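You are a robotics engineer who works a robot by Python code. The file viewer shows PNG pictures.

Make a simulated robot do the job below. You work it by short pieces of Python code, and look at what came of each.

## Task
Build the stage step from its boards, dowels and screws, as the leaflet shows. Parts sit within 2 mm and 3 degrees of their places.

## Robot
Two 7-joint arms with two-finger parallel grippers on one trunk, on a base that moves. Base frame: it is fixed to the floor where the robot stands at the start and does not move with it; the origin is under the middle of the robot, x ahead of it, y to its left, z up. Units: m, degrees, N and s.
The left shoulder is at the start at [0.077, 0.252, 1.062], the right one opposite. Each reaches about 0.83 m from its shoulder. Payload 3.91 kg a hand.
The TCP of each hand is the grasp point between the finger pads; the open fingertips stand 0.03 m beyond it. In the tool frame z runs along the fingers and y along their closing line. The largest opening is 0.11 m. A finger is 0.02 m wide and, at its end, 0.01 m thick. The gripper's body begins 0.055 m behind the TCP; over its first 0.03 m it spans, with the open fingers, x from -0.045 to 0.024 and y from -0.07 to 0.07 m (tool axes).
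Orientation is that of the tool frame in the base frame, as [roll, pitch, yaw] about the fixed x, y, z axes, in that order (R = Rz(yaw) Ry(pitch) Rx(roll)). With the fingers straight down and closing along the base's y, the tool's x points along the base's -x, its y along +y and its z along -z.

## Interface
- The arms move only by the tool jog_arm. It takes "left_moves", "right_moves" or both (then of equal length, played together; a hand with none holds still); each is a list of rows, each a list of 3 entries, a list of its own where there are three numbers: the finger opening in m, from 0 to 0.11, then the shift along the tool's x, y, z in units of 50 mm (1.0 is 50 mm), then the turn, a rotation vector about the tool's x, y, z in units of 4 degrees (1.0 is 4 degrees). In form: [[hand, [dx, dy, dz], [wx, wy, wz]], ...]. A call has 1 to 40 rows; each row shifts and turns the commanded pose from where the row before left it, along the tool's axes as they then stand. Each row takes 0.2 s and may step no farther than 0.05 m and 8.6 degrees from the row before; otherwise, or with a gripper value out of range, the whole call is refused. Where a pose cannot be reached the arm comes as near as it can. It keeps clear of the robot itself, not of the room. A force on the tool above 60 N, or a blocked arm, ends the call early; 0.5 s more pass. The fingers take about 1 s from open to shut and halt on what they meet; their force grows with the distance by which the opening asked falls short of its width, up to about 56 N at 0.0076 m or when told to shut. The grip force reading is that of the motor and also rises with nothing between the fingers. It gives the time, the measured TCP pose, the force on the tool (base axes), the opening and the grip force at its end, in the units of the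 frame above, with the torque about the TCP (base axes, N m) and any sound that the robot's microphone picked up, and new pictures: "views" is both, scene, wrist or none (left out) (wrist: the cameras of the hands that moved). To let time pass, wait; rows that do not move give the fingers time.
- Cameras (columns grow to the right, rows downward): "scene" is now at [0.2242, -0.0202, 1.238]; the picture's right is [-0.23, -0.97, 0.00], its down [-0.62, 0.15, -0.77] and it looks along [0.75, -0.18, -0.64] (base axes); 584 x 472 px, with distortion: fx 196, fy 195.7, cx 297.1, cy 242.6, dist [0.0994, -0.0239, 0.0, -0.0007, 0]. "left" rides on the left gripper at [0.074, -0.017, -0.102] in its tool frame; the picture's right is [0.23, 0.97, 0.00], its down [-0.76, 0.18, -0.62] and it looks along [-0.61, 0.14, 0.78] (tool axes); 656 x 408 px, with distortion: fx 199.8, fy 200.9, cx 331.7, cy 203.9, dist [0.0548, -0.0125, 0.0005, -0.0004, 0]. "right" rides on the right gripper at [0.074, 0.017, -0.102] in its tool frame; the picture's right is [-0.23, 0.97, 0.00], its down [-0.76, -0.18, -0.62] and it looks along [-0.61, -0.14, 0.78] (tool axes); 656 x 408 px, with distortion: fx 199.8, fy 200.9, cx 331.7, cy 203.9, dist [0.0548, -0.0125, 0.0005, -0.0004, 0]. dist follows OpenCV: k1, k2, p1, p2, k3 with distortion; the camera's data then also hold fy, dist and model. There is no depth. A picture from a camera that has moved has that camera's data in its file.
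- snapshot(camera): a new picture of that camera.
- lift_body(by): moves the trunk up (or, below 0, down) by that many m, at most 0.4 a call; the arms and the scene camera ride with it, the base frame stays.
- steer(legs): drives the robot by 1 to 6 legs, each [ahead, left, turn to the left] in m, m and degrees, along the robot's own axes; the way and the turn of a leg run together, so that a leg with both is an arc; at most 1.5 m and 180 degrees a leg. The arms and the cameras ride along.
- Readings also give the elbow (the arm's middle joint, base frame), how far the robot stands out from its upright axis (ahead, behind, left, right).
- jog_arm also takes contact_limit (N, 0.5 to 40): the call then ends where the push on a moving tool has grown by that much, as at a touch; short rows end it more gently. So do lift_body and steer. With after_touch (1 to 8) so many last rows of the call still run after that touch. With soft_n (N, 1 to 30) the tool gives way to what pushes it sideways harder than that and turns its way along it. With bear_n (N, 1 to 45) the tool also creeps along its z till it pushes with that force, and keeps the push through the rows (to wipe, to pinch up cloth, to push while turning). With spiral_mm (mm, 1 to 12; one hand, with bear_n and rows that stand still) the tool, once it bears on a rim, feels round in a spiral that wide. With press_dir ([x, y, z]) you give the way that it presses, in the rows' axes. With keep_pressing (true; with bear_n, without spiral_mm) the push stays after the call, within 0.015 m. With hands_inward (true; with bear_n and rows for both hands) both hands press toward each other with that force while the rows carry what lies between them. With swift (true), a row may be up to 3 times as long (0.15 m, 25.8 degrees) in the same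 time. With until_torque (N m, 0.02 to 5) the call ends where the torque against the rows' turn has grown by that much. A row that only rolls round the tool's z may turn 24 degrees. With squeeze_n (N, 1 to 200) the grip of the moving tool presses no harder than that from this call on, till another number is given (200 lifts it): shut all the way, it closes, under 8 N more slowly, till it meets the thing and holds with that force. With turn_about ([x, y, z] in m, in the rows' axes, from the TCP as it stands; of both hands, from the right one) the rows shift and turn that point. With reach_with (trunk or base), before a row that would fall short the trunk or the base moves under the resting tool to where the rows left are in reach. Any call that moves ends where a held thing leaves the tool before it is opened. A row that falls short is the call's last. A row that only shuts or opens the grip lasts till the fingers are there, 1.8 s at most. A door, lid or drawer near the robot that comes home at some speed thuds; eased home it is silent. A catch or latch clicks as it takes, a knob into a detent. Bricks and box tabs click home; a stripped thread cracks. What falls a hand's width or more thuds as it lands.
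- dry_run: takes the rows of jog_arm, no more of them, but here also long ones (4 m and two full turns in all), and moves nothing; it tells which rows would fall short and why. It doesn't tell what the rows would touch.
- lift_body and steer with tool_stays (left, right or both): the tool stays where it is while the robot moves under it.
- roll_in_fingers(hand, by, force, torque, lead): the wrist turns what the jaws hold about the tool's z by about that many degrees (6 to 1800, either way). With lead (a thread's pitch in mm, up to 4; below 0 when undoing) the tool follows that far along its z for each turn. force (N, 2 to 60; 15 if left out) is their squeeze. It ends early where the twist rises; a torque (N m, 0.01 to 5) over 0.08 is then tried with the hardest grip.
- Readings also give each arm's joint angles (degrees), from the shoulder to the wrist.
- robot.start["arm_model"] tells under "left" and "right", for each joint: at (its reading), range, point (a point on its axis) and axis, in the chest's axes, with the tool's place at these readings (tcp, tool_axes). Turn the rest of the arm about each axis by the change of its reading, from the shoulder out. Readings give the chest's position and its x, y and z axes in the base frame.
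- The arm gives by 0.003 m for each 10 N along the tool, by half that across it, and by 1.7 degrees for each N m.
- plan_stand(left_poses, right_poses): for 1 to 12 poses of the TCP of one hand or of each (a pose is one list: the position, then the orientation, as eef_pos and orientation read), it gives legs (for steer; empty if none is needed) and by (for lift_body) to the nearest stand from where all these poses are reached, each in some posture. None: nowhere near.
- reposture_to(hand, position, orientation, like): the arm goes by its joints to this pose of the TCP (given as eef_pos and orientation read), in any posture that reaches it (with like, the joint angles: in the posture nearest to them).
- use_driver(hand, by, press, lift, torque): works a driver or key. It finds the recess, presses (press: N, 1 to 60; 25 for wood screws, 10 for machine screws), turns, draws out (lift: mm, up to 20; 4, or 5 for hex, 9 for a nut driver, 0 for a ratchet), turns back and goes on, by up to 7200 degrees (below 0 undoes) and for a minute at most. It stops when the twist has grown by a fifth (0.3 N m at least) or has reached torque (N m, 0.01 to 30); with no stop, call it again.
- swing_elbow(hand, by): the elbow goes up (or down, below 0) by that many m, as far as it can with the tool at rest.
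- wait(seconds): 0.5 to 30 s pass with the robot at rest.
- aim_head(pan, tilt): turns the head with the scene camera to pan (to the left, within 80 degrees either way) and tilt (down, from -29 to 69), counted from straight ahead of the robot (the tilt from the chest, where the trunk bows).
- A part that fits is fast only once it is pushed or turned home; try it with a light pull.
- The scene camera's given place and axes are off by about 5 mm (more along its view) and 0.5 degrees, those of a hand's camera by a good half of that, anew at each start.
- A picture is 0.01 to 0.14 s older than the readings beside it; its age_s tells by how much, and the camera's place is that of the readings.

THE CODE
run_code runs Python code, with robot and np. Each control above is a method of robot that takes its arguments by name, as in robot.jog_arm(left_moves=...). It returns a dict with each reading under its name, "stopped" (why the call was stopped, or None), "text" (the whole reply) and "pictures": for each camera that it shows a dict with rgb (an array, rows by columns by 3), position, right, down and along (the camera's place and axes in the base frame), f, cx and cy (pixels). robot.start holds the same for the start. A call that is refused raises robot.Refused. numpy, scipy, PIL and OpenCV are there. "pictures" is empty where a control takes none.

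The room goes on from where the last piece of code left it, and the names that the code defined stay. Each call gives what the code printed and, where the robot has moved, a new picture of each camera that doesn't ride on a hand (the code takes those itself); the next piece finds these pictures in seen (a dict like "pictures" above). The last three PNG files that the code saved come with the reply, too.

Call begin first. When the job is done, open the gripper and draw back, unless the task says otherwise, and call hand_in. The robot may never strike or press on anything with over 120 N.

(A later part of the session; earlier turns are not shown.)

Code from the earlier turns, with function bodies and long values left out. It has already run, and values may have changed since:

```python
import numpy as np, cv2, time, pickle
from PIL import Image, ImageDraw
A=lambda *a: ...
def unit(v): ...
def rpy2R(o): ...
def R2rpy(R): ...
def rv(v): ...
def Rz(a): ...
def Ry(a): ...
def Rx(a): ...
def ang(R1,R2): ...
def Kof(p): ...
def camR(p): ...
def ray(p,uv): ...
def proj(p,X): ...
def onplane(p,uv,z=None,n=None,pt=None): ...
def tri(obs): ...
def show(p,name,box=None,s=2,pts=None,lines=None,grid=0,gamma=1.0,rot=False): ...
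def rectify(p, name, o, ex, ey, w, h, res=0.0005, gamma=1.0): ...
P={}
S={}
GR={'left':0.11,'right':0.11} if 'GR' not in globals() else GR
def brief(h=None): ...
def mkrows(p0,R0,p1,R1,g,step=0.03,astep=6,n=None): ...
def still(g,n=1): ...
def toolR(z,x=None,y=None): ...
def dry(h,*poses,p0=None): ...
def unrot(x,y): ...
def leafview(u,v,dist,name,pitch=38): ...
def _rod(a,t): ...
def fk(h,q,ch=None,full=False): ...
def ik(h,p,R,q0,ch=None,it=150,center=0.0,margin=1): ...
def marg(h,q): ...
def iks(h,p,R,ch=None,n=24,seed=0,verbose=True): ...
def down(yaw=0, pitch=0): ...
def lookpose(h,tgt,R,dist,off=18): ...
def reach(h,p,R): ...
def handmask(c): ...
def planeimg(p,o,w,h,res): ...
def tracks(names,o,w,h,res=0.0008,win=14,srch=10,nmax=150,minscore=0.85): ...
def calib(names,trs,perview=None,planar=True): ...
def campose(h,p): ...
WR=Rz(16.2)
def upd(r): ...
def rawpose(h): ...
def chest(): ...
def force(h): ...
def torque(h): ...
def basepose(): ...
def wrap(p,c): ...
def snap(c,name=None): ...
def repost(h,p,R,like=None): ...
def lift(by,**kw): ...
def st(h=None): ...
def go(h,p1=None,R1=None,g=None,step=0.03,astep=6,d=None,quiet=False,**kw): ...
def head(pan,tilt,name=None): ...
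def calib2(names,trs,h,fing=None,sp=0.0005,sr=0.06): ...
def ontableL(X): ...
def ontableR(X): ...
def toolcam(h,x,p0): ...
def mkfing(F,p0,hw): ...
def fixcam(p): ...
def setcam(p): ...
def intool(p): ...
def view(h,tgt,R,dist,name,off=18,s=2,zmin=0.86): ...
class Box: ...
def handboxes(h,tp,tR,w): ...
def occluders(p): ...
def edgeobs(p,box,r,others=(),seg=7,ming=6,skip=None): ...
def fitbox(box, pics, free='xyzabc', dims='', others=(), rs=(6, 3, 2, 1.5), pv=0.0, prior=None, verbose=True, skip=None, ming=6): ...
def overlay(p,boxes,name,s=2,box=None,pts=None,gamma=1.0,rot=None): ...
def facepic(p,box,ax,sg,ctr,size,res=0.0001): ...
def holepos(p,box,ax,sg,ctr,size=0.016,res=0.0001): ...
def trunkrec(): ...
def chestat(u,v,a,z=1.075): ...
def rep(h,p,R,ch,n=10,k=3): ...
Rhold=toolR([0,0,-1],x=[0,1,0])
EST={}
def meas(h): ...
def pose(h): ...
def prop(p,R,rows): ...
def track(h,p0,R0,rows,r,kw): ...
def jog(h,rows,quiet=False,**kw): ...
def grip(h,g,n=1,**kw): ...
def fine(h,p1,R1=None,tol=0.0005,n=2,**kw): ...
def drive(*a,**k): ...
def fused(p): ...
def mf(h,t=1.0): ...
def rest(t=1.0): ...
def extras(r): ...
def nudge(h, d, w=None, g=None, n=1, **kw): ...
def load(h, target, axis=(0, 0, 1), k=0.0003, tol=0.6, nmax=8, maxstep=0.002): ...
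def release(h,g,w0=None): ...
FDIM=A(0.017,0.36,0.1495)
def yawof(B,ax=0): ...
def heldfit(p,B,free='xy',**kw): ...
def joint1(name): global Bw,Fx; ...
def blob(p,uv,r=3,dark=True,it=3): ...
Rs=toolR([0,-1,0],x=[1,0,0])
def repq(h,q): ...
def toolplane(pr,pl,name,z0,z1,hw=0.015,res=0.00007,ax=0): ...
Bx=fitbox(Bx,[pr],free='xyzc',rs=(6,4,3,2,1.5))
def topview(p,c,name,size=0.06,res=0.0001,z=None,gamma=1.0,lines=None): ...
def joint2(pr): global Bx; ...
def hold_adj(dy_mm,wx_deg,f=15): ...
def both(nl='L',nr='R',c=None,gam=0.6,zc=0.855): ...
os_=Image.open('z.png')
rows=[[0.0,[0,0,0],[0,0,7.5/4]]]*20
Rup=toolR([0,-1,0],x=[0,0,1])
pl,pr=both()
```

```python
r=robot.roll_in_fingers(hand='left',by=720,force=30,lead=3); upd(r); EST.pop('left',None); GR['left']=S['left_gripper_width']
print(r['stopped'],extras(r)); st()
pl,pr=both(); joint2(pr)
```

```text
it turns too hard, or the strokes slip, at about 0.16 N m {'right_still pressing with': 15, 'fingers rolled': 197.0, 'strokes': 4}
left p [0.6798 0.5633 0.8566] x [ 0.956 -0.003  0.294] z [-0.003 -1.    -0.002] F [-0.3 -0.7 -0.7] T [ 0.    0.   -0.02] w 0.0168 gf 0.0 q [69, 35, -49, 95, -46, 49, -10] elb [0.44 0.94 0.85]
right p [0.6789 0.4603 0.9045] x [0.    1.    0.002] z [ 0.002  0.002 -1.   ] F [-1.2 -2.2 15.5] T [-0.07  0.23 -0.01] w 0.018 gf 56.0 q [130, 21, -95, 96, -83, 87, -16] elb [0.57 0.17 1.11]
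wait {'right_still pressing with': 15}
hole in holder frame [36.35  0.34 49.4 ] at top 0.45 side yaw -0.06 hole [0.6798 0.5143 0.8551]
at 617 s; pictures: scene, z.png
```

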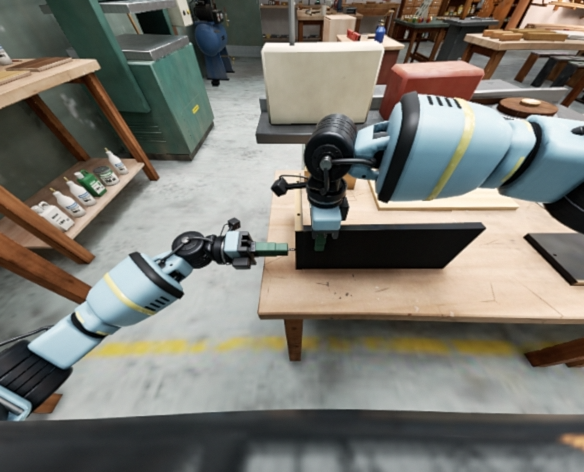

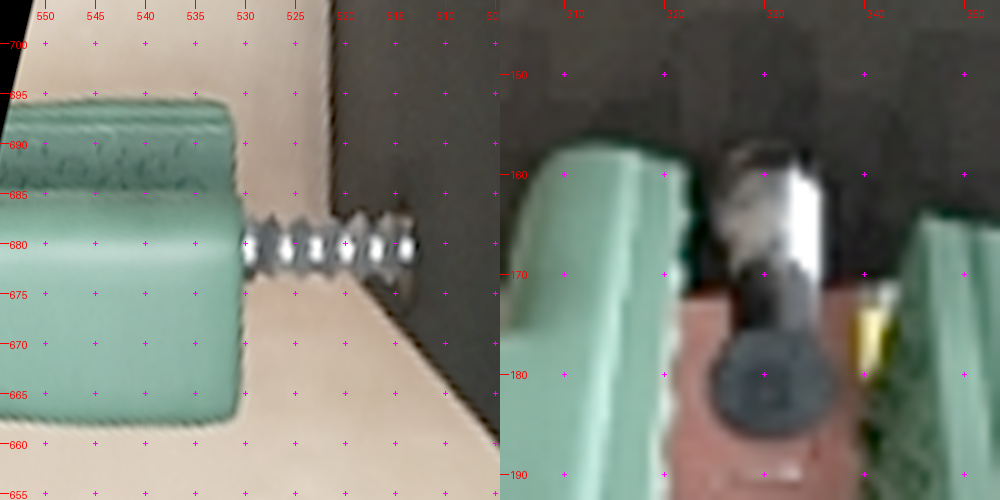

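```python
go('left',d=(0,0.04,0),g=0.025,step=0.008)
pl,pr=both('L3','R3'); Image.open('z.png').save('z0.png')
nudge('right',(0,0,0.004),n=3); load('right',0.0,tol=1.5,nmax=4)
release('right',0.05); go('right',d=(0,0,0.07),step=0.01); go('right',(0.62,0.32,1.05),Rhold)
go('left',(0.68,0.72,0.92),Rs); 
Rk=down(180)
dry('left',((0.70,0.72,1.03),toolR([0,-1,-1],x=[1,0,0])),((0.72,0.66,1.05),Rk))
for b in [(0.38,0.30,0),(0.40,0.35,0)]:
    ch=chestat(*b)
    for R in (down(180),down(0)):
        q,err=ik('left',A(1.075,0.426,0.93),R,[130,25,-95,70,-88,90,60 if R[0,0]>0 else -120],ch); print(b,np.round(q),round(err,4))
```

```text
left at [0.6795 0.6029 0.8558] err [-0.3 -0.4 -0.8] 0.2deg F [-0.1  1.1  0.4] w 0.0253 q [67, 39, -46, 94, -43, 53, -12] {'right_still pressing with': 15}
wait {'right_still pressing with': 15}
   load [-0.3 -0.8  6.6] T [ 0.02  0.15 -0.03] [0.6795 0.4604 0.9051]
   load [-0.6 -1.   4.6] T [ 0.04  0.16 -0.05] [0.6797 0.4604 0.9064]
   load [-0.6 -0.7  2.9] T [ 0.03  0.12 -0.04] [0.6799 0.4605 0.9069]
   load [ 0.  -0.7  2. ] T [ 0.06  0.11 -0.04] [0.6799 0.4605 0.9068]
release right 0.0496 
right at [0.6804 0.4606 0.9736] err [-0.  -1.  -0.2] 0.1deg F [0.5 0.4 0.1] w 0.0496 q [136, 21, -90, 94, -77, 94, -17] 
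right at [0.6202 0.3186 1.0493] err [ 0.2 -1.4 -0.7] 0.3deg F [ 0.2 -0.5  0. ] w 0.0496 q [143, 45, -84, 111, -68, 103, -21] 
left at [0.6789 0.718  0.917 ] err [-1.1 -2.  -3. ] 0.3deg F [-0.9  0.5 -0.5] w 0.0253 q [68, 54, -40, 96, -30, 62, 5] 
8 every row is in reach
(0.38, 0.3, 0) [128.   3. -93.  30. -84.  94.  27.] 0.0
(0.38, 0.3, 0) [ 128.    3.  -93.   30.  -84.   94. -153.] 0.0
(0.4, 0.35, 0) [128.   1. -93.  37. -84.  93.  35.] 0.0
(0.4, 0.35, 0) [ 128.    1.  -93.   37.  -84.   93. -145.] 0.0
at 633 s; pictures: scene, z.png, z0.png
```

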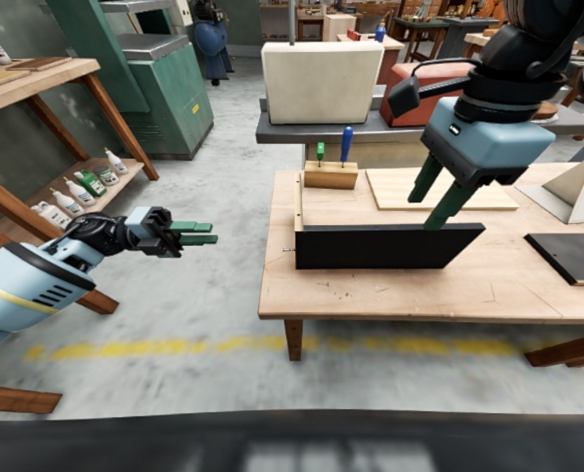

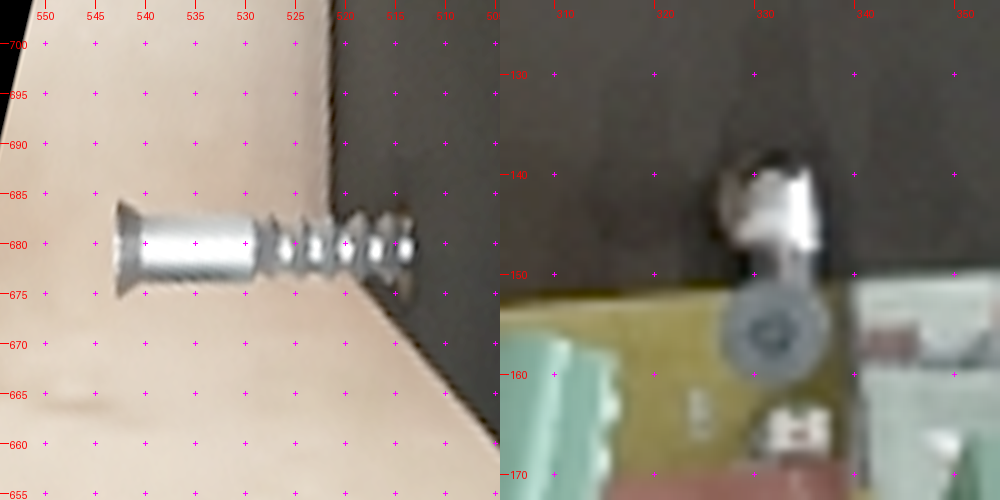

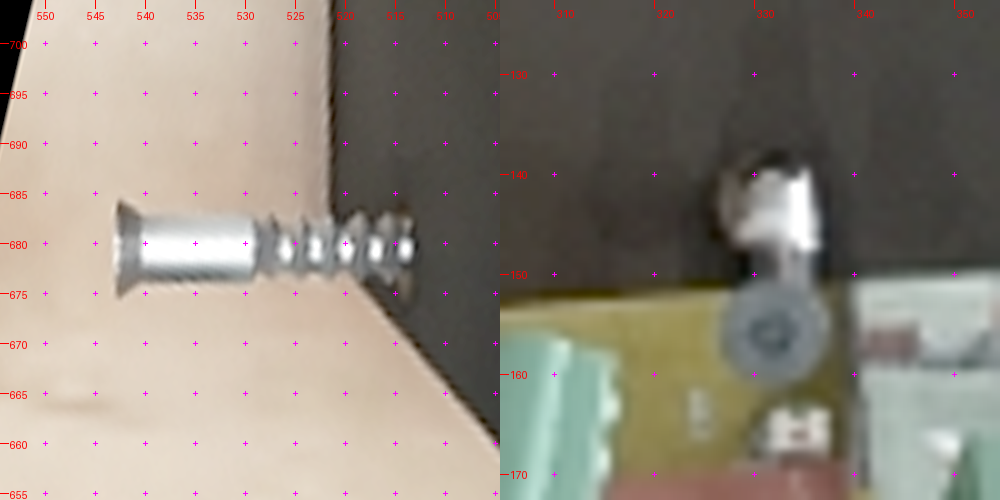

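```python
f=lambda n,x,y:(P[n],(x/2-.25,y/2-.25))
print('leg foot',[np.round(onplane(P['s3'],(x/2,y/2),0),3) for x,y in [(528,711),(549,709)]],[np.round(onplane(P['s1'],(x/2,y/2),0),3) for x,y in [(445,717),(462,715)]])
print('leg (B9)',np.round(onplane(P['B9'],(175,7),0),3),np.round(onplane(P['B9'],(178,30),0),3))
# knees and feet seen in B12 (base known)
b=P['B12']['base']; print(b)
for nm,uv,z in [('toeL',(435,145),0.02),('toeL2',(428,95),0.02),('toeR',(447,250),0.02),('kneeL front',(353,150),0.39),('kneeL out',(290,92),0.39),('kneeR front',(382,310),0.39),('kneeR out',(340,343),0.39)]:
    print(nm,np.round(onplane(P['B12'],(uv[0]/2,uv[1]/2),z)[:2]-b[:2],3))
X,e=tri([(P['J8'],unrot(1085,385)),(P['J10'],unrot(1190,320))]); print('chest corner',X-A(0.1726,0.5194,0),e)
```

```text
leg foot [array([0.596, 0.551, 0.   ]), array([0.601, 0.495, 0.   ])] [array([0.598, 0.538, 0.   ]), array([0.601, 0.494, 0.   ])]
leg (B9) [ 0.599  0.549 -0.   ] [ 0.595  0.493 -0.   ]
[-0.1857  0.294   0.7   ]
toeL [0.106 0.074]
toeL2 [0.104 0.16 ]
toeR [ 0.105 -0.152]
kneeL front [0.154 0.118]
kneeL out [0.091 0.168]
kneeR front [ 0.142 -0.134]
kneeR out [ 0.053 -0.225]
chest corner [-0.0018 -0.1582  0.7633] [[-0.6, -0.5], [0.8, 0.5]]
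at 633 s; pictures: none, as the robot has not moved
```

```python
go('left',(0.70,0.72,1.03),toolR([0,-1,-1],x=[1,0,0])); go('left',(0.70,0.70,1.06),down(-130),g=0.05)
go('right',(0.52,0.12,1.03),down(-60,10))
st()
drive(0.20,0.27,0); drive(0.40,0.27,0); st()
```

```text
left at [0.6998 0.7213 1.0312] err [-0.2  1.3  1.2] 0.3deg F [ 0.3 -1.2 -0.2] w 0.0253 q [111, 53, -56, 97, -62, 83, 47] 
left at [0.7008 0.7008 1.0606] err [0.8 0.8 0.6] 0.1deg F [-0.3 -0.5  0.1] w 0.0507 q [142, 35, -86, 91, -73, 105, 108] 
right at [0.5194 0.1234 1.0311] err [-0.6  3.4  1.1] 0.3deg F [-0.1 -0.1 -0.1] w 0.0496 q [142, 82, -78, 132, -76, 115, -70] 
left p [0.7008 0.7008 1.0606] x [ 0.644  0.765 -0.   ] z [ 0.003 -0.002 -1.   ] F [-0.6  0.1 -0.9] T [-0.01 -0.    0.02] w 0.0507 gf 0.1 q [142, 36, -86, 91, -73, 105, 108] elb [0.52 0.94 1.16]
right p [0.5194 0.1234 1.0311] x [-0.489  0.854 -0.175] z [ 0.092 -0.15  -0.984] F [-0.1 -0.1 -0.1] T [-0.05 -0.02 -0.03] w 0.0496 gf 0.1 q [142, 82, -78, 132, -76, 115, -70] elb [ 0.32 -0.06  1.1 ]
drive None [ 0.1967  0.2645 -0.4   ] {}
drive None [0.3996 0.2732 0.    ] {}
left p [0.9292 0.4579 1.0614] x [ 0.645  0.764 -0.002] z [ 0.002 -0.004 -1.   ] F [-0.1 -0.   0.2] T [ 0.01 -0.04  0.  ] w 0.0507 gf 0.0 q [142, 36, -86, 91, -73, 105, 108] elb [0.75 0.69 1.16]
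right p [ 0.7477 -0.1216  1.0319] x [-0.486  0.856 -0.174] z [ 0.089 -0.149 -0.985] F [ 0.3 -0.4  0.9] T [ 0.02  0.01 -0.01] w 0.0496 gf 0.1 q [142, 82, -78, 132, -76, 115, -70] elb [ 0.55 -0.31  1.1 ]
at 645 s; pictures: scene
```

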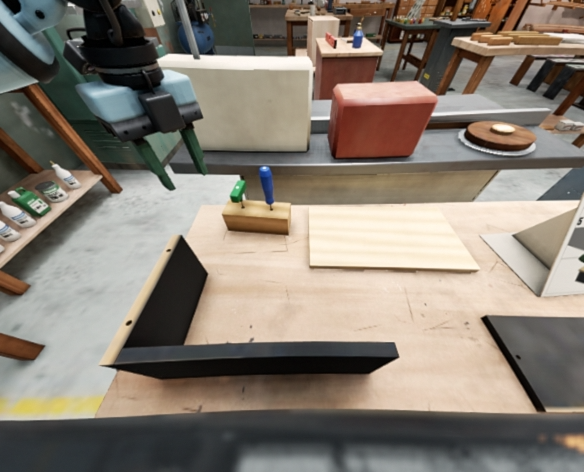

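```python
key=A(1.075,0.426,0.906)
for i,(yaw,dz) in enumerate([(-130,0.12),(180,0.10),(120,0.12)]):
    R=down(yaw); p1=key+A(0,0,dz)+R@A(-0.015,0,0)
    ok,t=reach('left',p1,R)
    if not ok: print(t); continue
    go('left',p1,R); rest(0.5); p=snap('left',f'K{5+i}')
ims=[]
for n in ['K5','K6','K7']:
    if n in P:
        u,v=proj(P[n],key); ims.append(np.array(show(P[n],'z',(u-55,v-55,u+55,v+55),s=4.5,grid=10)))
Image.fromarray(np.hstack(ims)).save('z.png')
```

```text
left at [1.062  0.4124 1.0242] err [-3.4 -2.1 -1.8] 0.3deg F [-0.9 -0.2 -0.2] w 0.0507 q [138, 12, -94, 46, -78, 101, 85] 
left at [1.0646 0.4263 1.0078] err [4.6 0.3 1.8] 0.2deg F [0. 0. 0.] w 0.0507 q [136, 14, -92, 48, -81, 100, 35] 
left at [1.0674 0.4394 1.0269] err [-0.1  0.4  0.9] 0.7deg F [ 0.  -1.1 -1.1] w 0.0507 q [137, 13, -90, 44, -83, 104, -29]
at 653 s; pictures: scene, z.png
```

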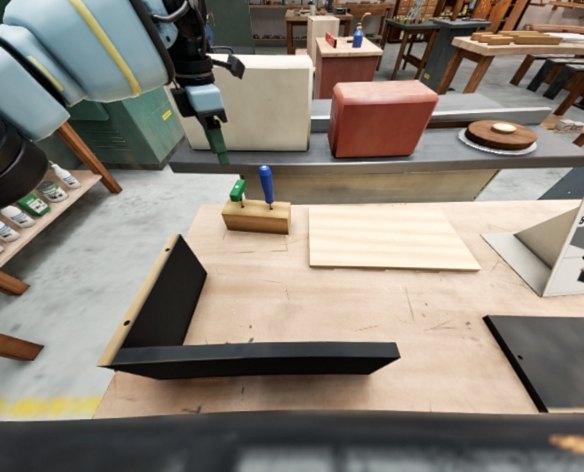

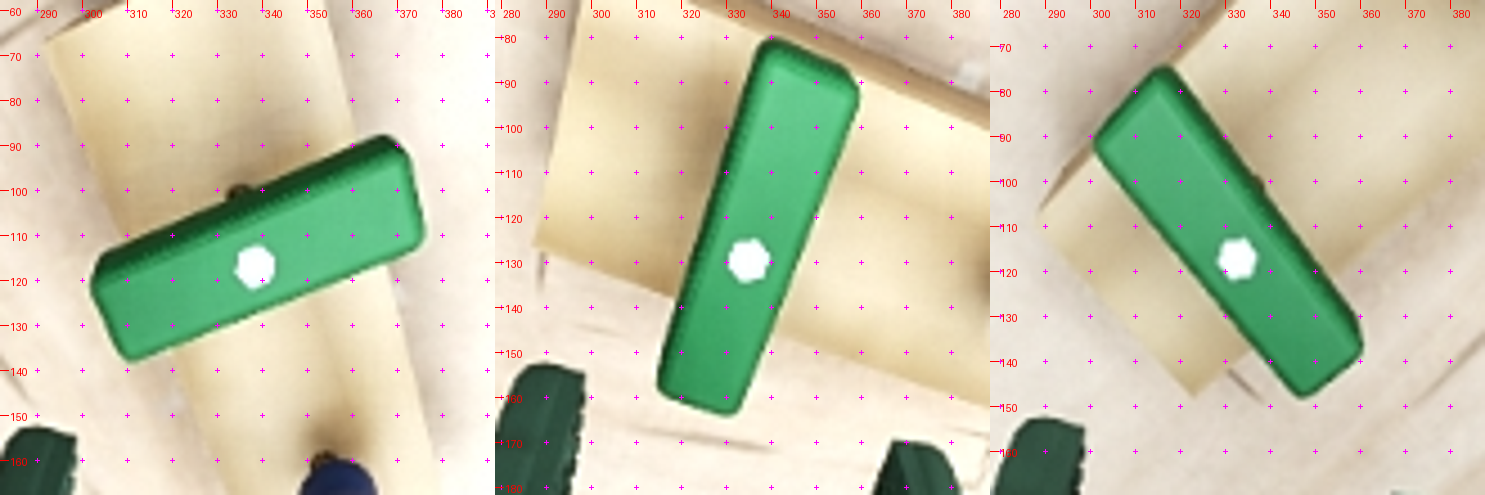

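```python
obs=[(P[n],blob(P[n],uv,r=6.5,dark=False)) for n,uv in (('K5',(338.3,117)),('K6',(335,129.5)),('K7',(332.7,117.2)))]
km,e=tri(obs); print(km,e)
Kx=Box(km-A(0,0,0.010),Rz(4),(0.08,0.018,0.02))
Kx=fitbox(Kx,[P[n] for n in('K5','K6','K7')],free='xyc',dims='01',rs=(5,3,2,1.5),pv=0.0005)
k0=A(1.0751,0.4264,0.9164); ims=[]
for n,e1 in (('K3',Kx.R[:,0]),('K1',-Kx.R[:,1]),('F3',Kx.R[:,0]),('cl8',Kx.R[:,0])):
    a=rectify(P[n],None,k0-e1*0.03+A(0,0,0.005),e1,(0,0,-1),0.06,0.085,0.00016); a=a.copy(); a[:,187]=(255,0,0); ims.append(a)
Image.fromarray(np.hstack(ims)).save('z.png')
```

```text
[1.0766 0.4259 0.9167] [[0.5, -0.8], [0.2, 0.5], [0.4, 0.2]]
Box(c=[1078.   425.8  906.7] x=[ 0.9936 -0.1126  0.    ] y=[0.1126 0.9936 0.    ] z=[0. 0. 1.] dim=[75.2 20.  20. ]) n [30, 16, 26] med px 0.15 sd [0.41 0.31 3.91 0.48 0.17] ('pv', [[0.3, 0.2, -0.1], [-0.2, -0.1, 0.1], [-0.1, -0.1, -0.0]])
at 653 s; pictures: z.png
```

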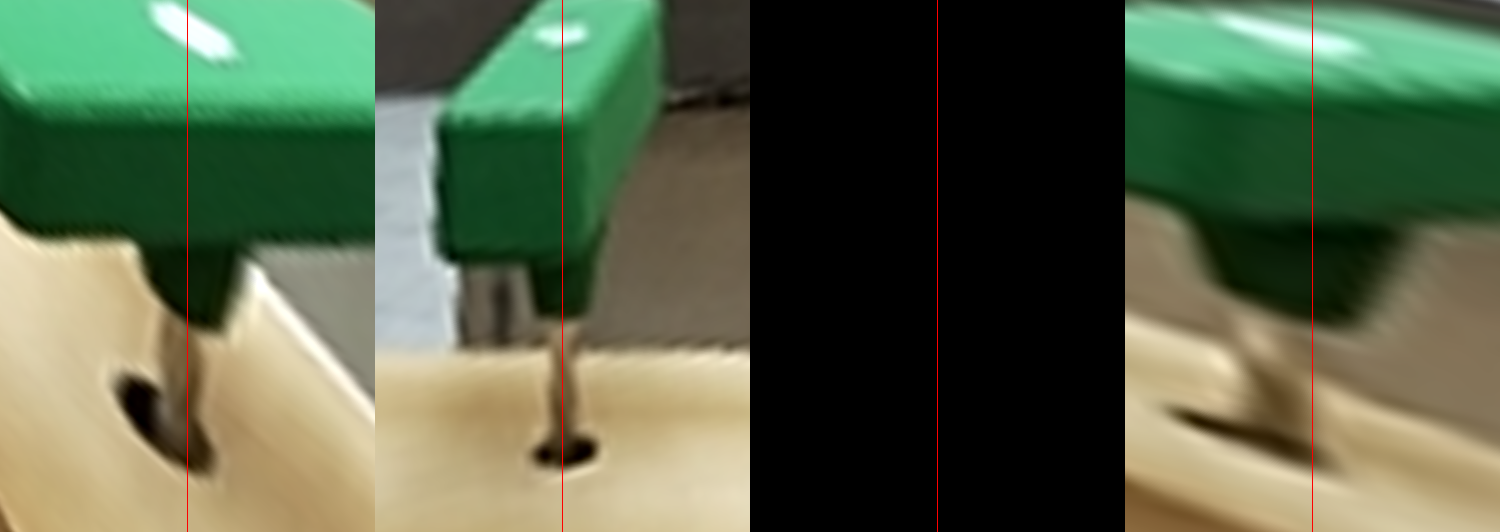

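```python
up=unit(Kx.R[:,0]*0.028+A(0,0,1)); Rk=toolR(-up,x=Kx.R[:,0])
kp=km+A(0.0004,0,0)+up*0.007
go('left',kp+up*0.06,Rk,g=0.04); fine('left',kp+up*0.045,Rk); rest(0.5)
p=snap('left','K8'); uv=blob(p,proj(p,km),r=8,dark=False); m2=onplane(p,uv,km[2]); print('mark in tool',p['tR'].T@(m2-p['tp'])*1000)
fine('left',kp,Rk,step=0.004,contact_limit=3); rest(0.5)
p=snap('left','K9'); uv=blob(p,proj(p,km),r=9,dark=False); m2=onplane(p,uv,km[2]); print('mark in tool',p['tR'].T@(m2-p['tp'])*1000)
show(p,'z',rot=True); st('left')
```

```text
left at [1.079  0.4265 0.9832] err [ 0.1  0.8 -0.5] 0.5deg F [-1.4  0.3 -0.1] w 0.0405 q [133, 10, -91, 40, -83, 100, 24] 
left fine [1.0785 0.4261 0.9684] err [ 0.   0.4 -0.3] 0.06deg F [-0.3 -0.3  0.9] q [132, 10, -93, 41, -82, 98, 24]
mark in tool [ 1.4656  0.783  50.9878]
left fine [1.077  0.4257 0.9239] err [-0.3 -0.1  0.2] 0.28deg F [-0.  -0.9  0.8] q [128, 12, -94, 45, -84, 94, 27]
mark in tool [ 2.7487 -1.0265  7.1116]
left p [1.077  0.4257 0.9239] x [ 0.994 -0.108 -0.03 ] z [-0.029  0.003 -1.   ] F [ 0.7 -0.5 -0.3] T [-0.01  0.03  0.02] w 0.0405 gf 0.0 q [128, 12, -94, 45, -84, 94, 27] elb [0.81 0.56 1.1 ]
at 661 s; pictures: scene, z.png
```

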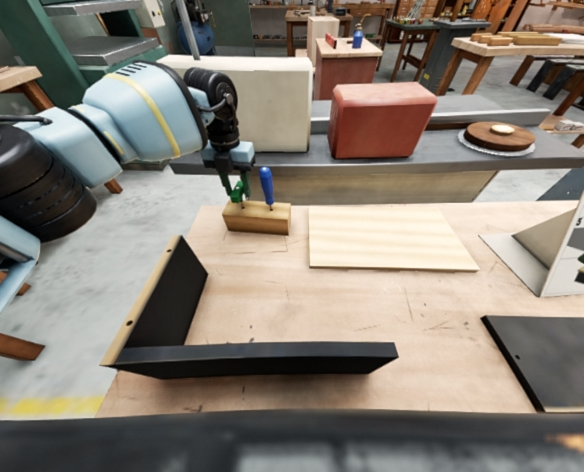

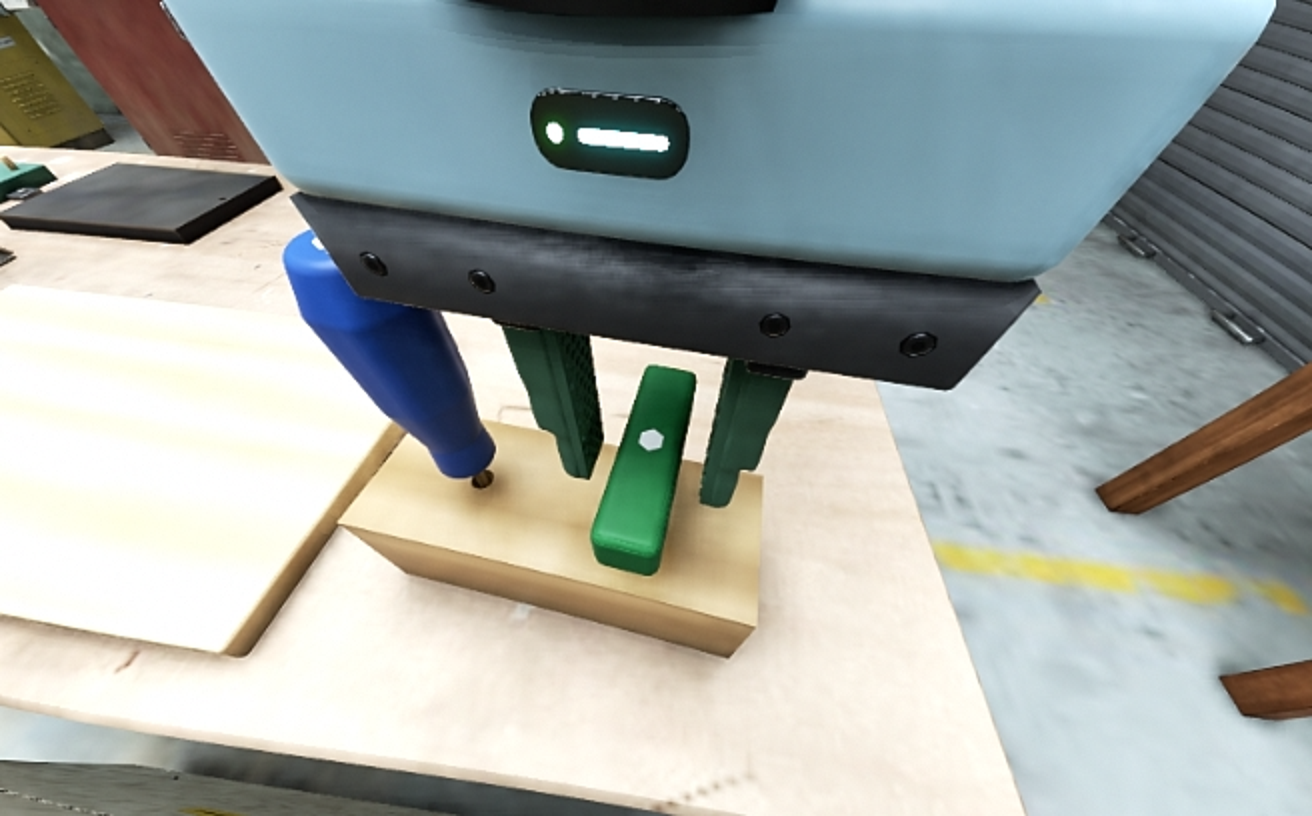

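```python
obs2=obs+[(P['K8'],blob(P['K8'],proj(P['K8'],km),r=8,dark=False)),(P['K9'],uv)]
km2,e=tri(obs2); print(km2,e)
nudge('left',Rk[:,0]*0.0015,n=2)
grip('left',0.028); grip('left',0.0,squeeze_n=8); grip('left',0.0,squeeze_n=200); print(mf('left'),torque('left'))
KEYHOME=pose('left'); KEYBASE=basepose(); snap('left','K10')
go('left',d=up*0.05,step=0.004,contact_limit=6); go('left',d=up*0.04,step=0.006,contact_limit=6)
rest(0.5); p=snap('left','K11'); show(p,'z',rot=True); st('left')
```

```text
[1.0764 0.4261 0.9145] [[0.1, -1.6], [-0.0, -0.1], [0.4, -0.2], [0.7, 0.5], [0.2, 0.7]]
grip left 0.0302 0.0 F [ 0.6 -0.4 -0.1] T [-0.03 -0.01 -0.01] 
grip left 0.0218 6.5 F [-1.  -0.3 -0.7] T [ 0.01  0.02 -0.01] 
grip left 0.0207 51.5 F [ 0.2 -0.3 -0.2] T [0.01 0.02 0.  ] 
[-0.1274  0.2233 -0.01  ] [ 0.0164  0.0152 -0.01  ]
left at [1.0786 0.4252 0.974 ] err [-0.3  0.5  0.7] 0.1deg F [ 0.   0.6 -0.7] w 0.0207 q [132, 10, -92, 40, -82, 99, 24] 
left at [1.0799 0.4255 1.0143] err [0.2 0.4 0.2] 0.0deg F [ 0.5 -0.2 -0.2] w 0.0207 q [135, 7, -92, 33, -82, 102, 20] 
left p [1.0799 0.4255 1.0143] x [ 0.994 -0.11  -0.03 ] z [-0.029  0.003 -1.   ] F [-0.3 -0.3 -0.6] T [0.01 0.03 0.02] w 0.0207 gf 51.3 q [135, 7, -92, 33, -82, 102, 20] elb [0.81 0.53 1.14]
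at 672 s; pictures: scene, z.png
```

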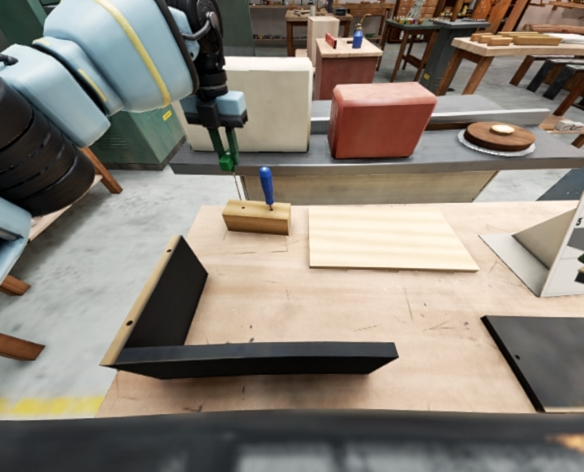

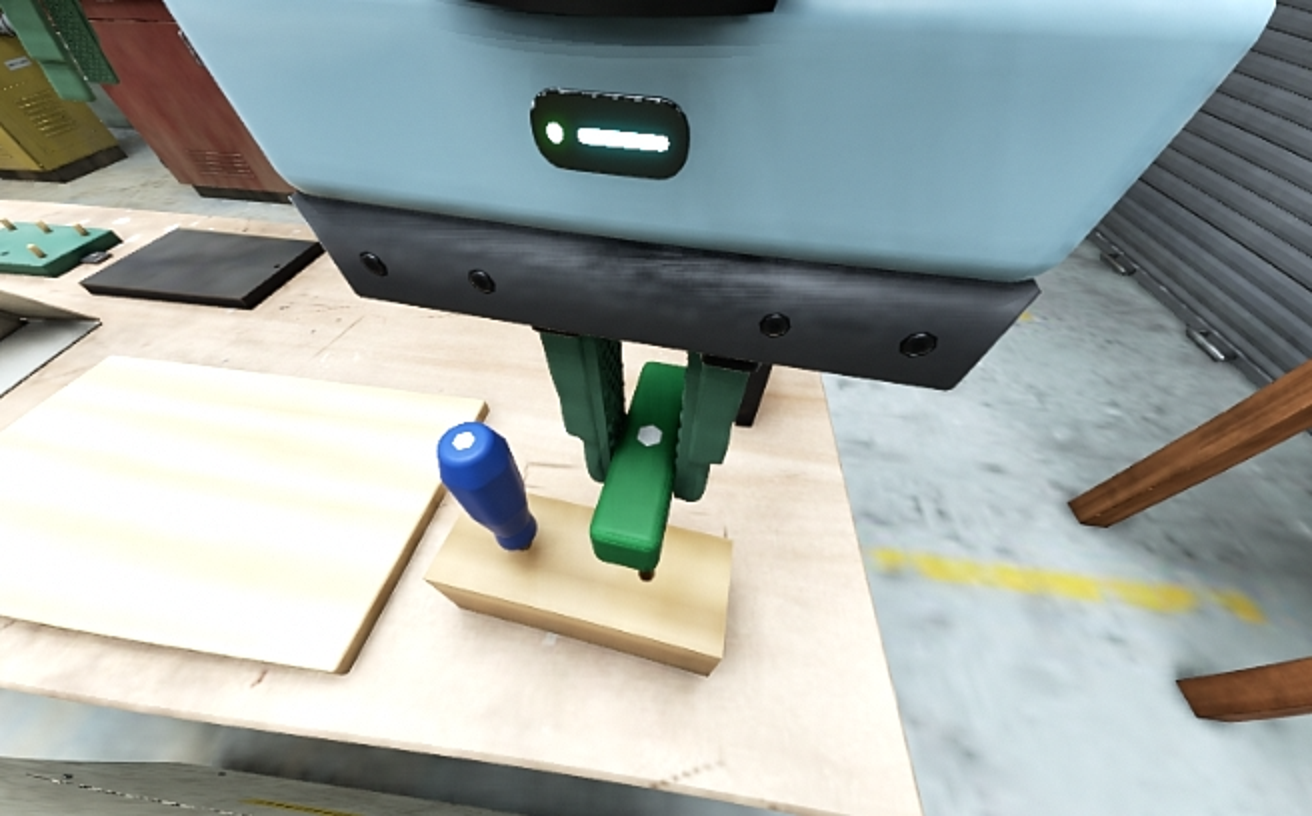

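```python
go('left',d=(0,0,0.06),step=0.015)
go('left',(0.98,0.40,1.10),down(180))
dry('left',((0.96,0.38,1.08),toolR([0,-1,-1],x=[1,0,0])),((0.93,0.33,1.05),Rs))
dry('right',((0.91,0.10,1.07),Rhold))
```

```text
left at [1.0784 0.4253 1.0641] err [ -1.5  -0.2 -10.1] 0.3deg F [ 0.   0.3 -0.4] w 0.0207 q [140, -4, -96, 10, -80, 108, 8] {'left hand out of reach, approached as far as the arm can': 'row 5 (row 5: the arm is stretched; short by 0.009 m and 0.0 degrees)'}
left at [0.9808 0.4012 1.1   ] err [ 0.8  1.2 -0. ] 0.1deg F [-0.4 -0.2 -1. ] w 0.0207 q [146, 20, -89, 68, -72, 106, 50] 
8 every row is in reach
5 every row is in reach
at 675 s; pictures: scene
```

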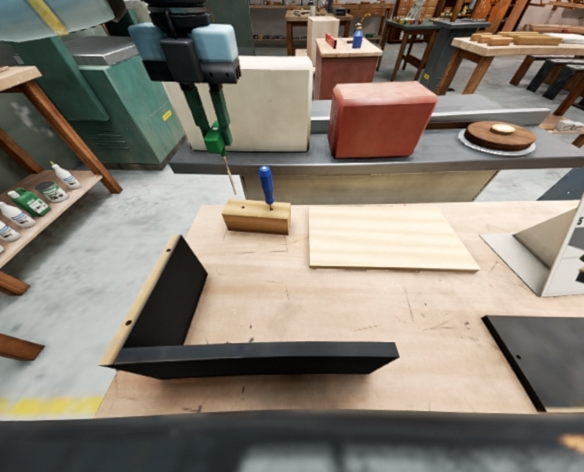

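```python
go('left',(0.96,0.39,1.10),toolR([0,-1,-1],x=[1,0,0])); go('left',(0.93,0.34,1.08),Rs)
go('right',(0.88,0.05,1.13),Rhold,g=0.11); go('right',(0.912,0.225,1.128),Rhold,step=0.015,contact_limit=4)
rest(0.5); pr=snap('right','K12'); pl=snap('left','K13')
toolplane(pr,pl,'z',0.0,0.16,hw=0.045,res=0.00012); show(pr,'z2')
```

```text
left at [0.9603 0.3905 1.0992] err [ 0.3  0.5 -0.8] 0.4deg F [ 0.5 -0.6 -0.2] w 0.0207 q [129, 39, -71, 86, -57, 78, 51] 
left at [0.9291 0.3381 1.0827] err [-0.9 -1.9  2.7] 0.3deg F [ 0.4 -0.1 -0.5] w 0.0207 q [99, 43, -54, 102, -38, 44, 32] 
right at [0.8797 0.0512 1.129 ] err [-0.3  1.2 -1. ] 0.1deg F [-0.  -0.2  0. ] w 0.1097 q [151, 41, -85, 95, -65, 111, -31] 
right at [0.9118 0.2252 1.1275] err [-0.2  0.2 -0.5] 0.1deg F [ 0.2  0.8 -0.1] w 0.1097 q [149, 14, -85, 76, -66, 107, -24]
at 689 s; pictures: scene, z.png, z2.png
```

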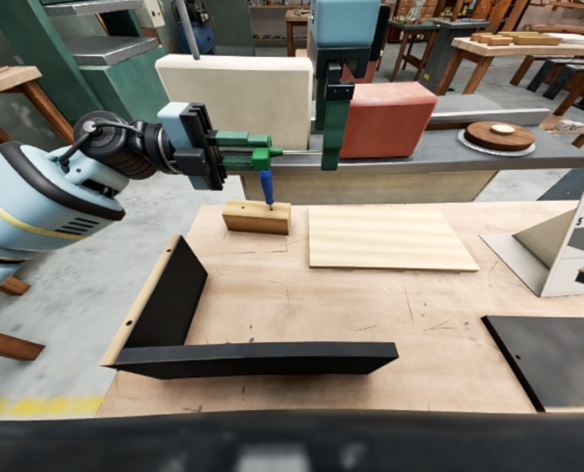

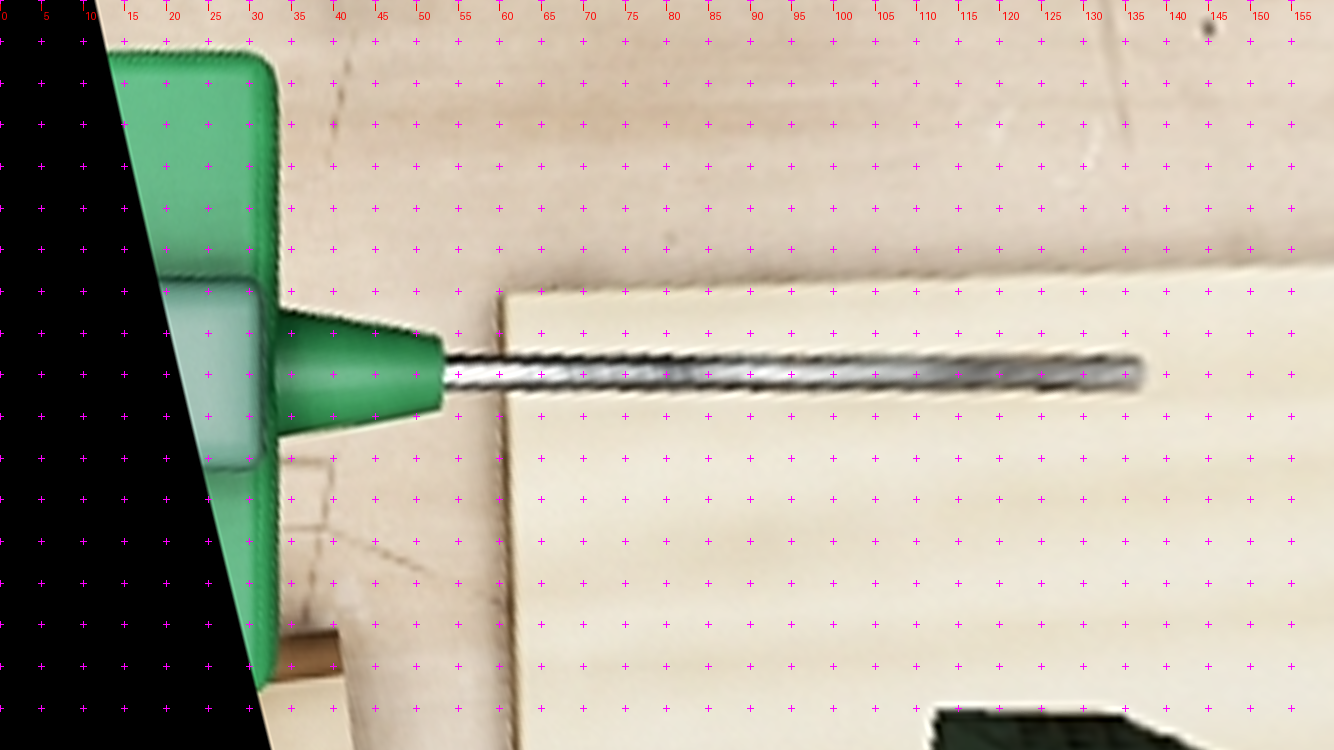

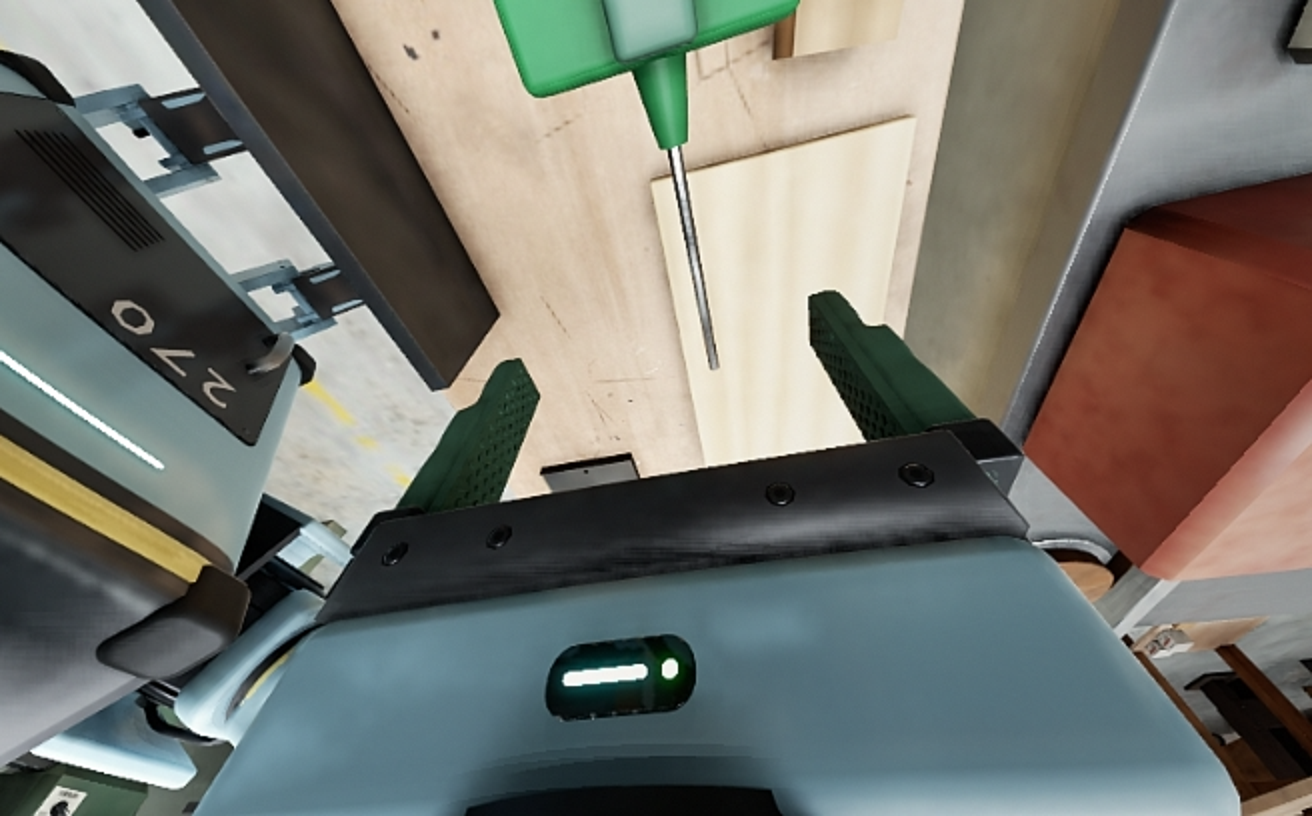

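```python
go('left',R1=Rup); rest(0.5); pr=snap('right','K14'); pl=snap('left','K15')
toolplane(pr,pl,'z',0.0,0.16,hw=0.025,res=0.00012,ax=1)
go('left',R1=Rs)
go('right',(0.88,0.10,1.13),Rhold); go('right',(0.85,0.05,1.05),Rhold,g=0.05)
go('left',(0.90,0.52,1.06),Rs)
drive(0.17,0.27,0); drive(0.17,0.52,0); st()
```

```text
left at [0.9292 0.338  1.0824] err [ 0.  -0.1 -0.3] 0.3deg F [ 0.1 -0.3 -0.5] w 0.0207 q [87, 34, -36, 102, -56, 54, -46] 
left at [0.9294 0.338  1.0821] err [ 0.2 -0.  -0.2] 0.2deg F [-0.5 -0.  -0.2] w 0.0207 q [98, 43, -54, 101, -38, 44, 32] 
right at [0.8802 0.0997 1.131 ] err [ 0.2 -0.3  1. ] 0.2deg F [ 0.9 -0.5 -0.6] w 0.1097 q [151, 35, -85, 93, -64, 109, -26] 
right at [0.849 0.051 1.047] err [-1.  1. -3.] 0.2deg F [ 0.4 -0.6  0.5] w 0.0503 q [144, 48, -86, 111, -69, 103, -24] 
left at [0.8995 0.5196 1.0594] err [-0.5 -0.4 -0.6] 0.2deg F [-0.1  1.  -0.8] w 0.0207 q [82, 64, -39, 99, -22, 65, 18] 
drive None [ 0.1658  0.2681 -0.1   ] {}
drive None [ 0.177   0.5234 -0.4   ] {}
left p [0.6724 0.7663 1.0587] x [1.    0.003 0.002] z [ 0.003 -1.     0.002] F [-0.3 -0.4 -0.7] T [0.04 0.02 0.  ] w 0.0207 gf 51.3 q [82, 64, -39, 100, -22, 64, 18] elb [0.4  1.06 0.98]
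right p [0.6207 0.2989 1.049 ] x [ 0.01  1.   -0.  ] z [ 0.002 -0.    -1.   ] F [-0.6 -1.4 -1.5] T [0.04 0.   0.01] w 0.0503 gf 0.1 q [144, 48, -86, 111, -69, 103, -24] elb [0.48 0.04 1.16]
at 706 s; pictures: scene, z.png
```

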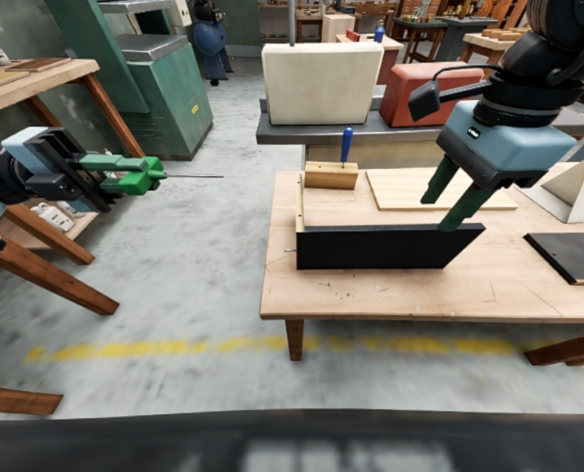

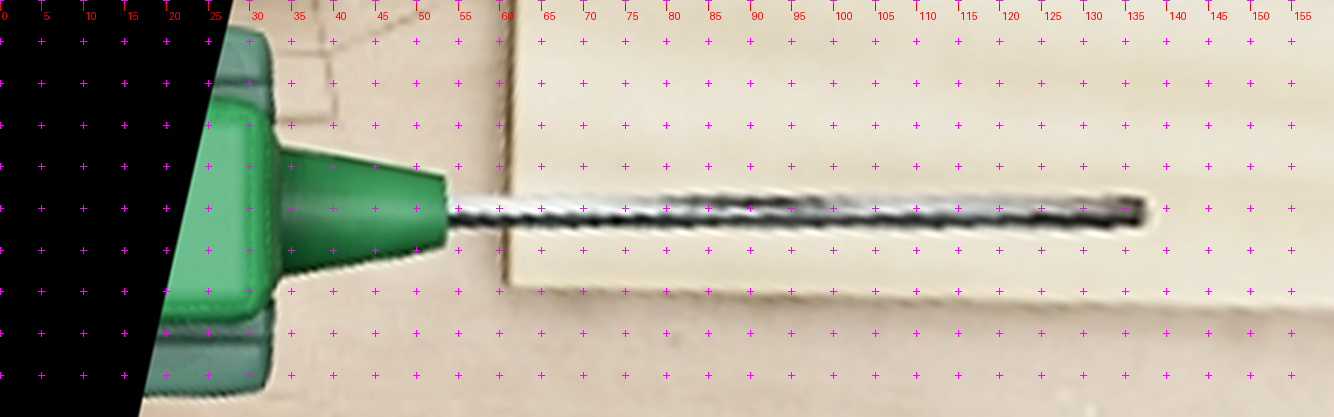

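```python
go('left',(0.68,0.74,0.87),Rs)
go('right',(0.68,0.46,0.985),Rhold); rest(0.5); pr=snap('right','J14')
Bx=fitbox(Bx,[pr],free='xyzc',rs=(8,6,4,3,2,1.5))
hin=Bx.pt(0,0.1,-0.009)
Fx=Box(A(hin[0],hin[1]-0.1803,Bx.c[2]),Rz(0.1),FDIM)
Fx=fitbox(Fx,[pr],free='xc',rs=(3,2,1.5),others=[Bx]); print(Fx.loc(hin)*1000)
overlay(pr,[Bx,Fx],'z2'); Bx.c[2]=0.855
Rg=Rz(0.1)@Rhold; gp=A(hin[0],hin[1]-0.035,0.905)
fine('right',gp,Rg,step=0.006,contact_limit=3,g=0.04); rest(0.5)
l=joint2(snap('right','J15'))
```

```text
left at [0.6825 0.7425 0.8684] err [ 2.5  2.5 -1.6] 0.2deg F [ 0.1 -0.3 -0.7] w 0.0207 q [66, 54, -43, 89, -28, 67, -4] 
right at [0.676  0.4603 0.9845] err [-4.   0.3 -0.5] 0.3deg F [ 0.5 -0.6 -0.9] w 0.0503 q [136, 21, -90, 94, -77, 95, -17] 
Box(c=[780.1 505.3 854.8] x=[ 0.  0. -1.] y=[-1.      0.0003  0.    ] z=[0.0003 1.     0.    ] dim=[150. 218.  18.]) n [124] med px 0.06 sd [0.19 0.09 0.47 0.57] 
Box(c=[680.  316.  854.8] x=[1.     0.0021 0.    ] y=[-0.0021  1.      0.    ] z=[0. 0. 1.] dim=[ 17.  360.  149.5]) n [33] med px 0.33 sd [0.62 4.2 ] 
[  0.4112 180.2995   0.    ]
right fine [0.6799 0.4617 0.9055] err [-0.2  0.4  0.5] 0.37deg F [-0.6  0.1  0.5] q [128, 22, -94, 96, -84, 87, -16]
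hole in holder frame [34.24  0.59 51.17] at top 0.71 side yaw 0.10 hole [0.6795 0.5147 0.855 ]
at 716 s; pictures: scene, z2.png
```

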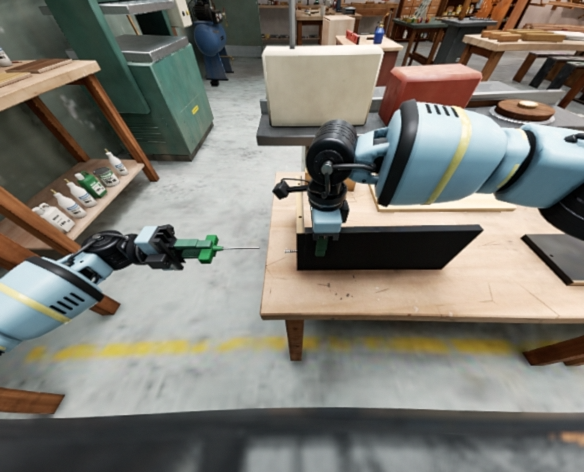

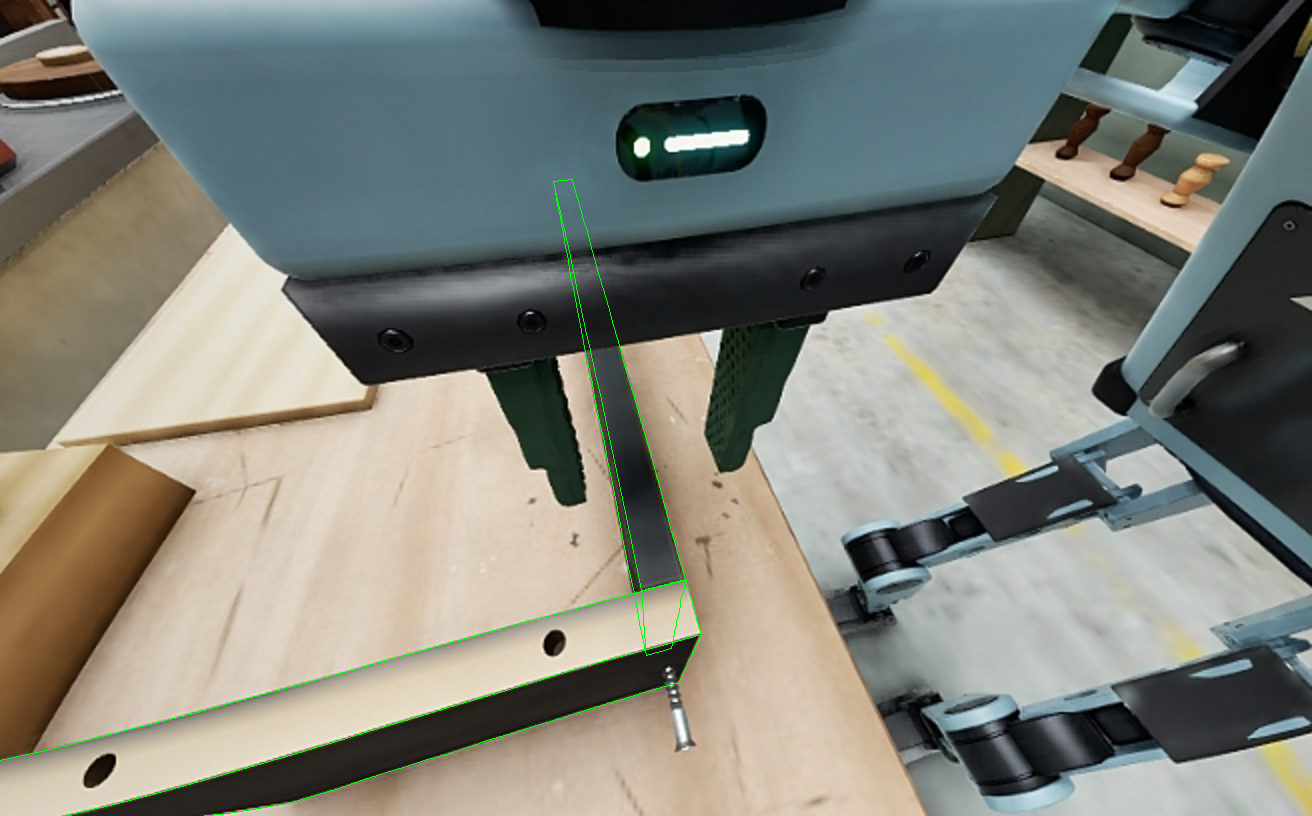

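```python
nudge('right',(0.0002,0,0),g=0.026); grip('right',0.024); grip('right',0.0,squeeze_n=6); grip('right',0.0,squeeze_n=200)
r=jog('right',still(0.0,10),bear_n=25,keep_pressing=True)
print(mf('right'),torque('right')); joint2(snap('right','J16'))
hole=Bx.pt(0,0.1,0.009); KT=0.136
fine('left',hole+A(0,0.0287+0.006+KT,0),Rs,step=0.008,contact_limit=2,n=3)
def drvview(name='z',off=0.02):
    rest(0.5); pr=snap('right','D'); ps=snap('scene','Ds')
    a=topview(pr,hole+A(0,off,0),None,size=0.06,res=0.0001,z=0.855,gamma=0.7)
    u,v=proj(ps,hole+A(0,0.03,0)); b=np.array(show(ps,'z',(u-30,v-30,u+30,v+30),s=10))
    Image.fromarray(np.hstack([a[:600,:600],b[:600,:600]])).save(name+'.png')
    p,R=pose('left'); print('tip',p+R[:,2]*KT,'z',R[:,2],'hole',hole); return pr
pr=drvview()
```

```text
grip right 0.0245 0.1 F [ 0.7 -0.3  0.7] T [-0.01  0.03  0.  ] 
grip right 0.018 4.0 F [0.4 0.6 0.6] T [-0.02  0.01  0.  ] 
grip right 0.0179 56.1 F [-0.1  0.4  0. ] T [-0.    0.04  0.05] 
  jog right stopped: None {'right_still pressing with': 25}
[-0.694  -3.0237 25.55  ] [-0.1457  0.3222  0.06  ]
hole in holder frame [33.96  0.02 51.48] at top 0.23 side yaw -0.03 hole [0.6788 0.5143 0.855 ]
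left fine [0.6791 0.6846 0.855 ] err [ 0.3 -0.4  0. ] 0.44deg F [ 0.4 -0.2 -1. ] q [66, 48, -46, 91, -32, 60, -3]
wait {'right_still pressing with': 25}
tip [0.6786 0.5486 0.8548] z [-0.0035 -1.     -0.0017] hole [0.6788 0.5143 0.855 ]
at 728 s; pictures: scene, z.png
```

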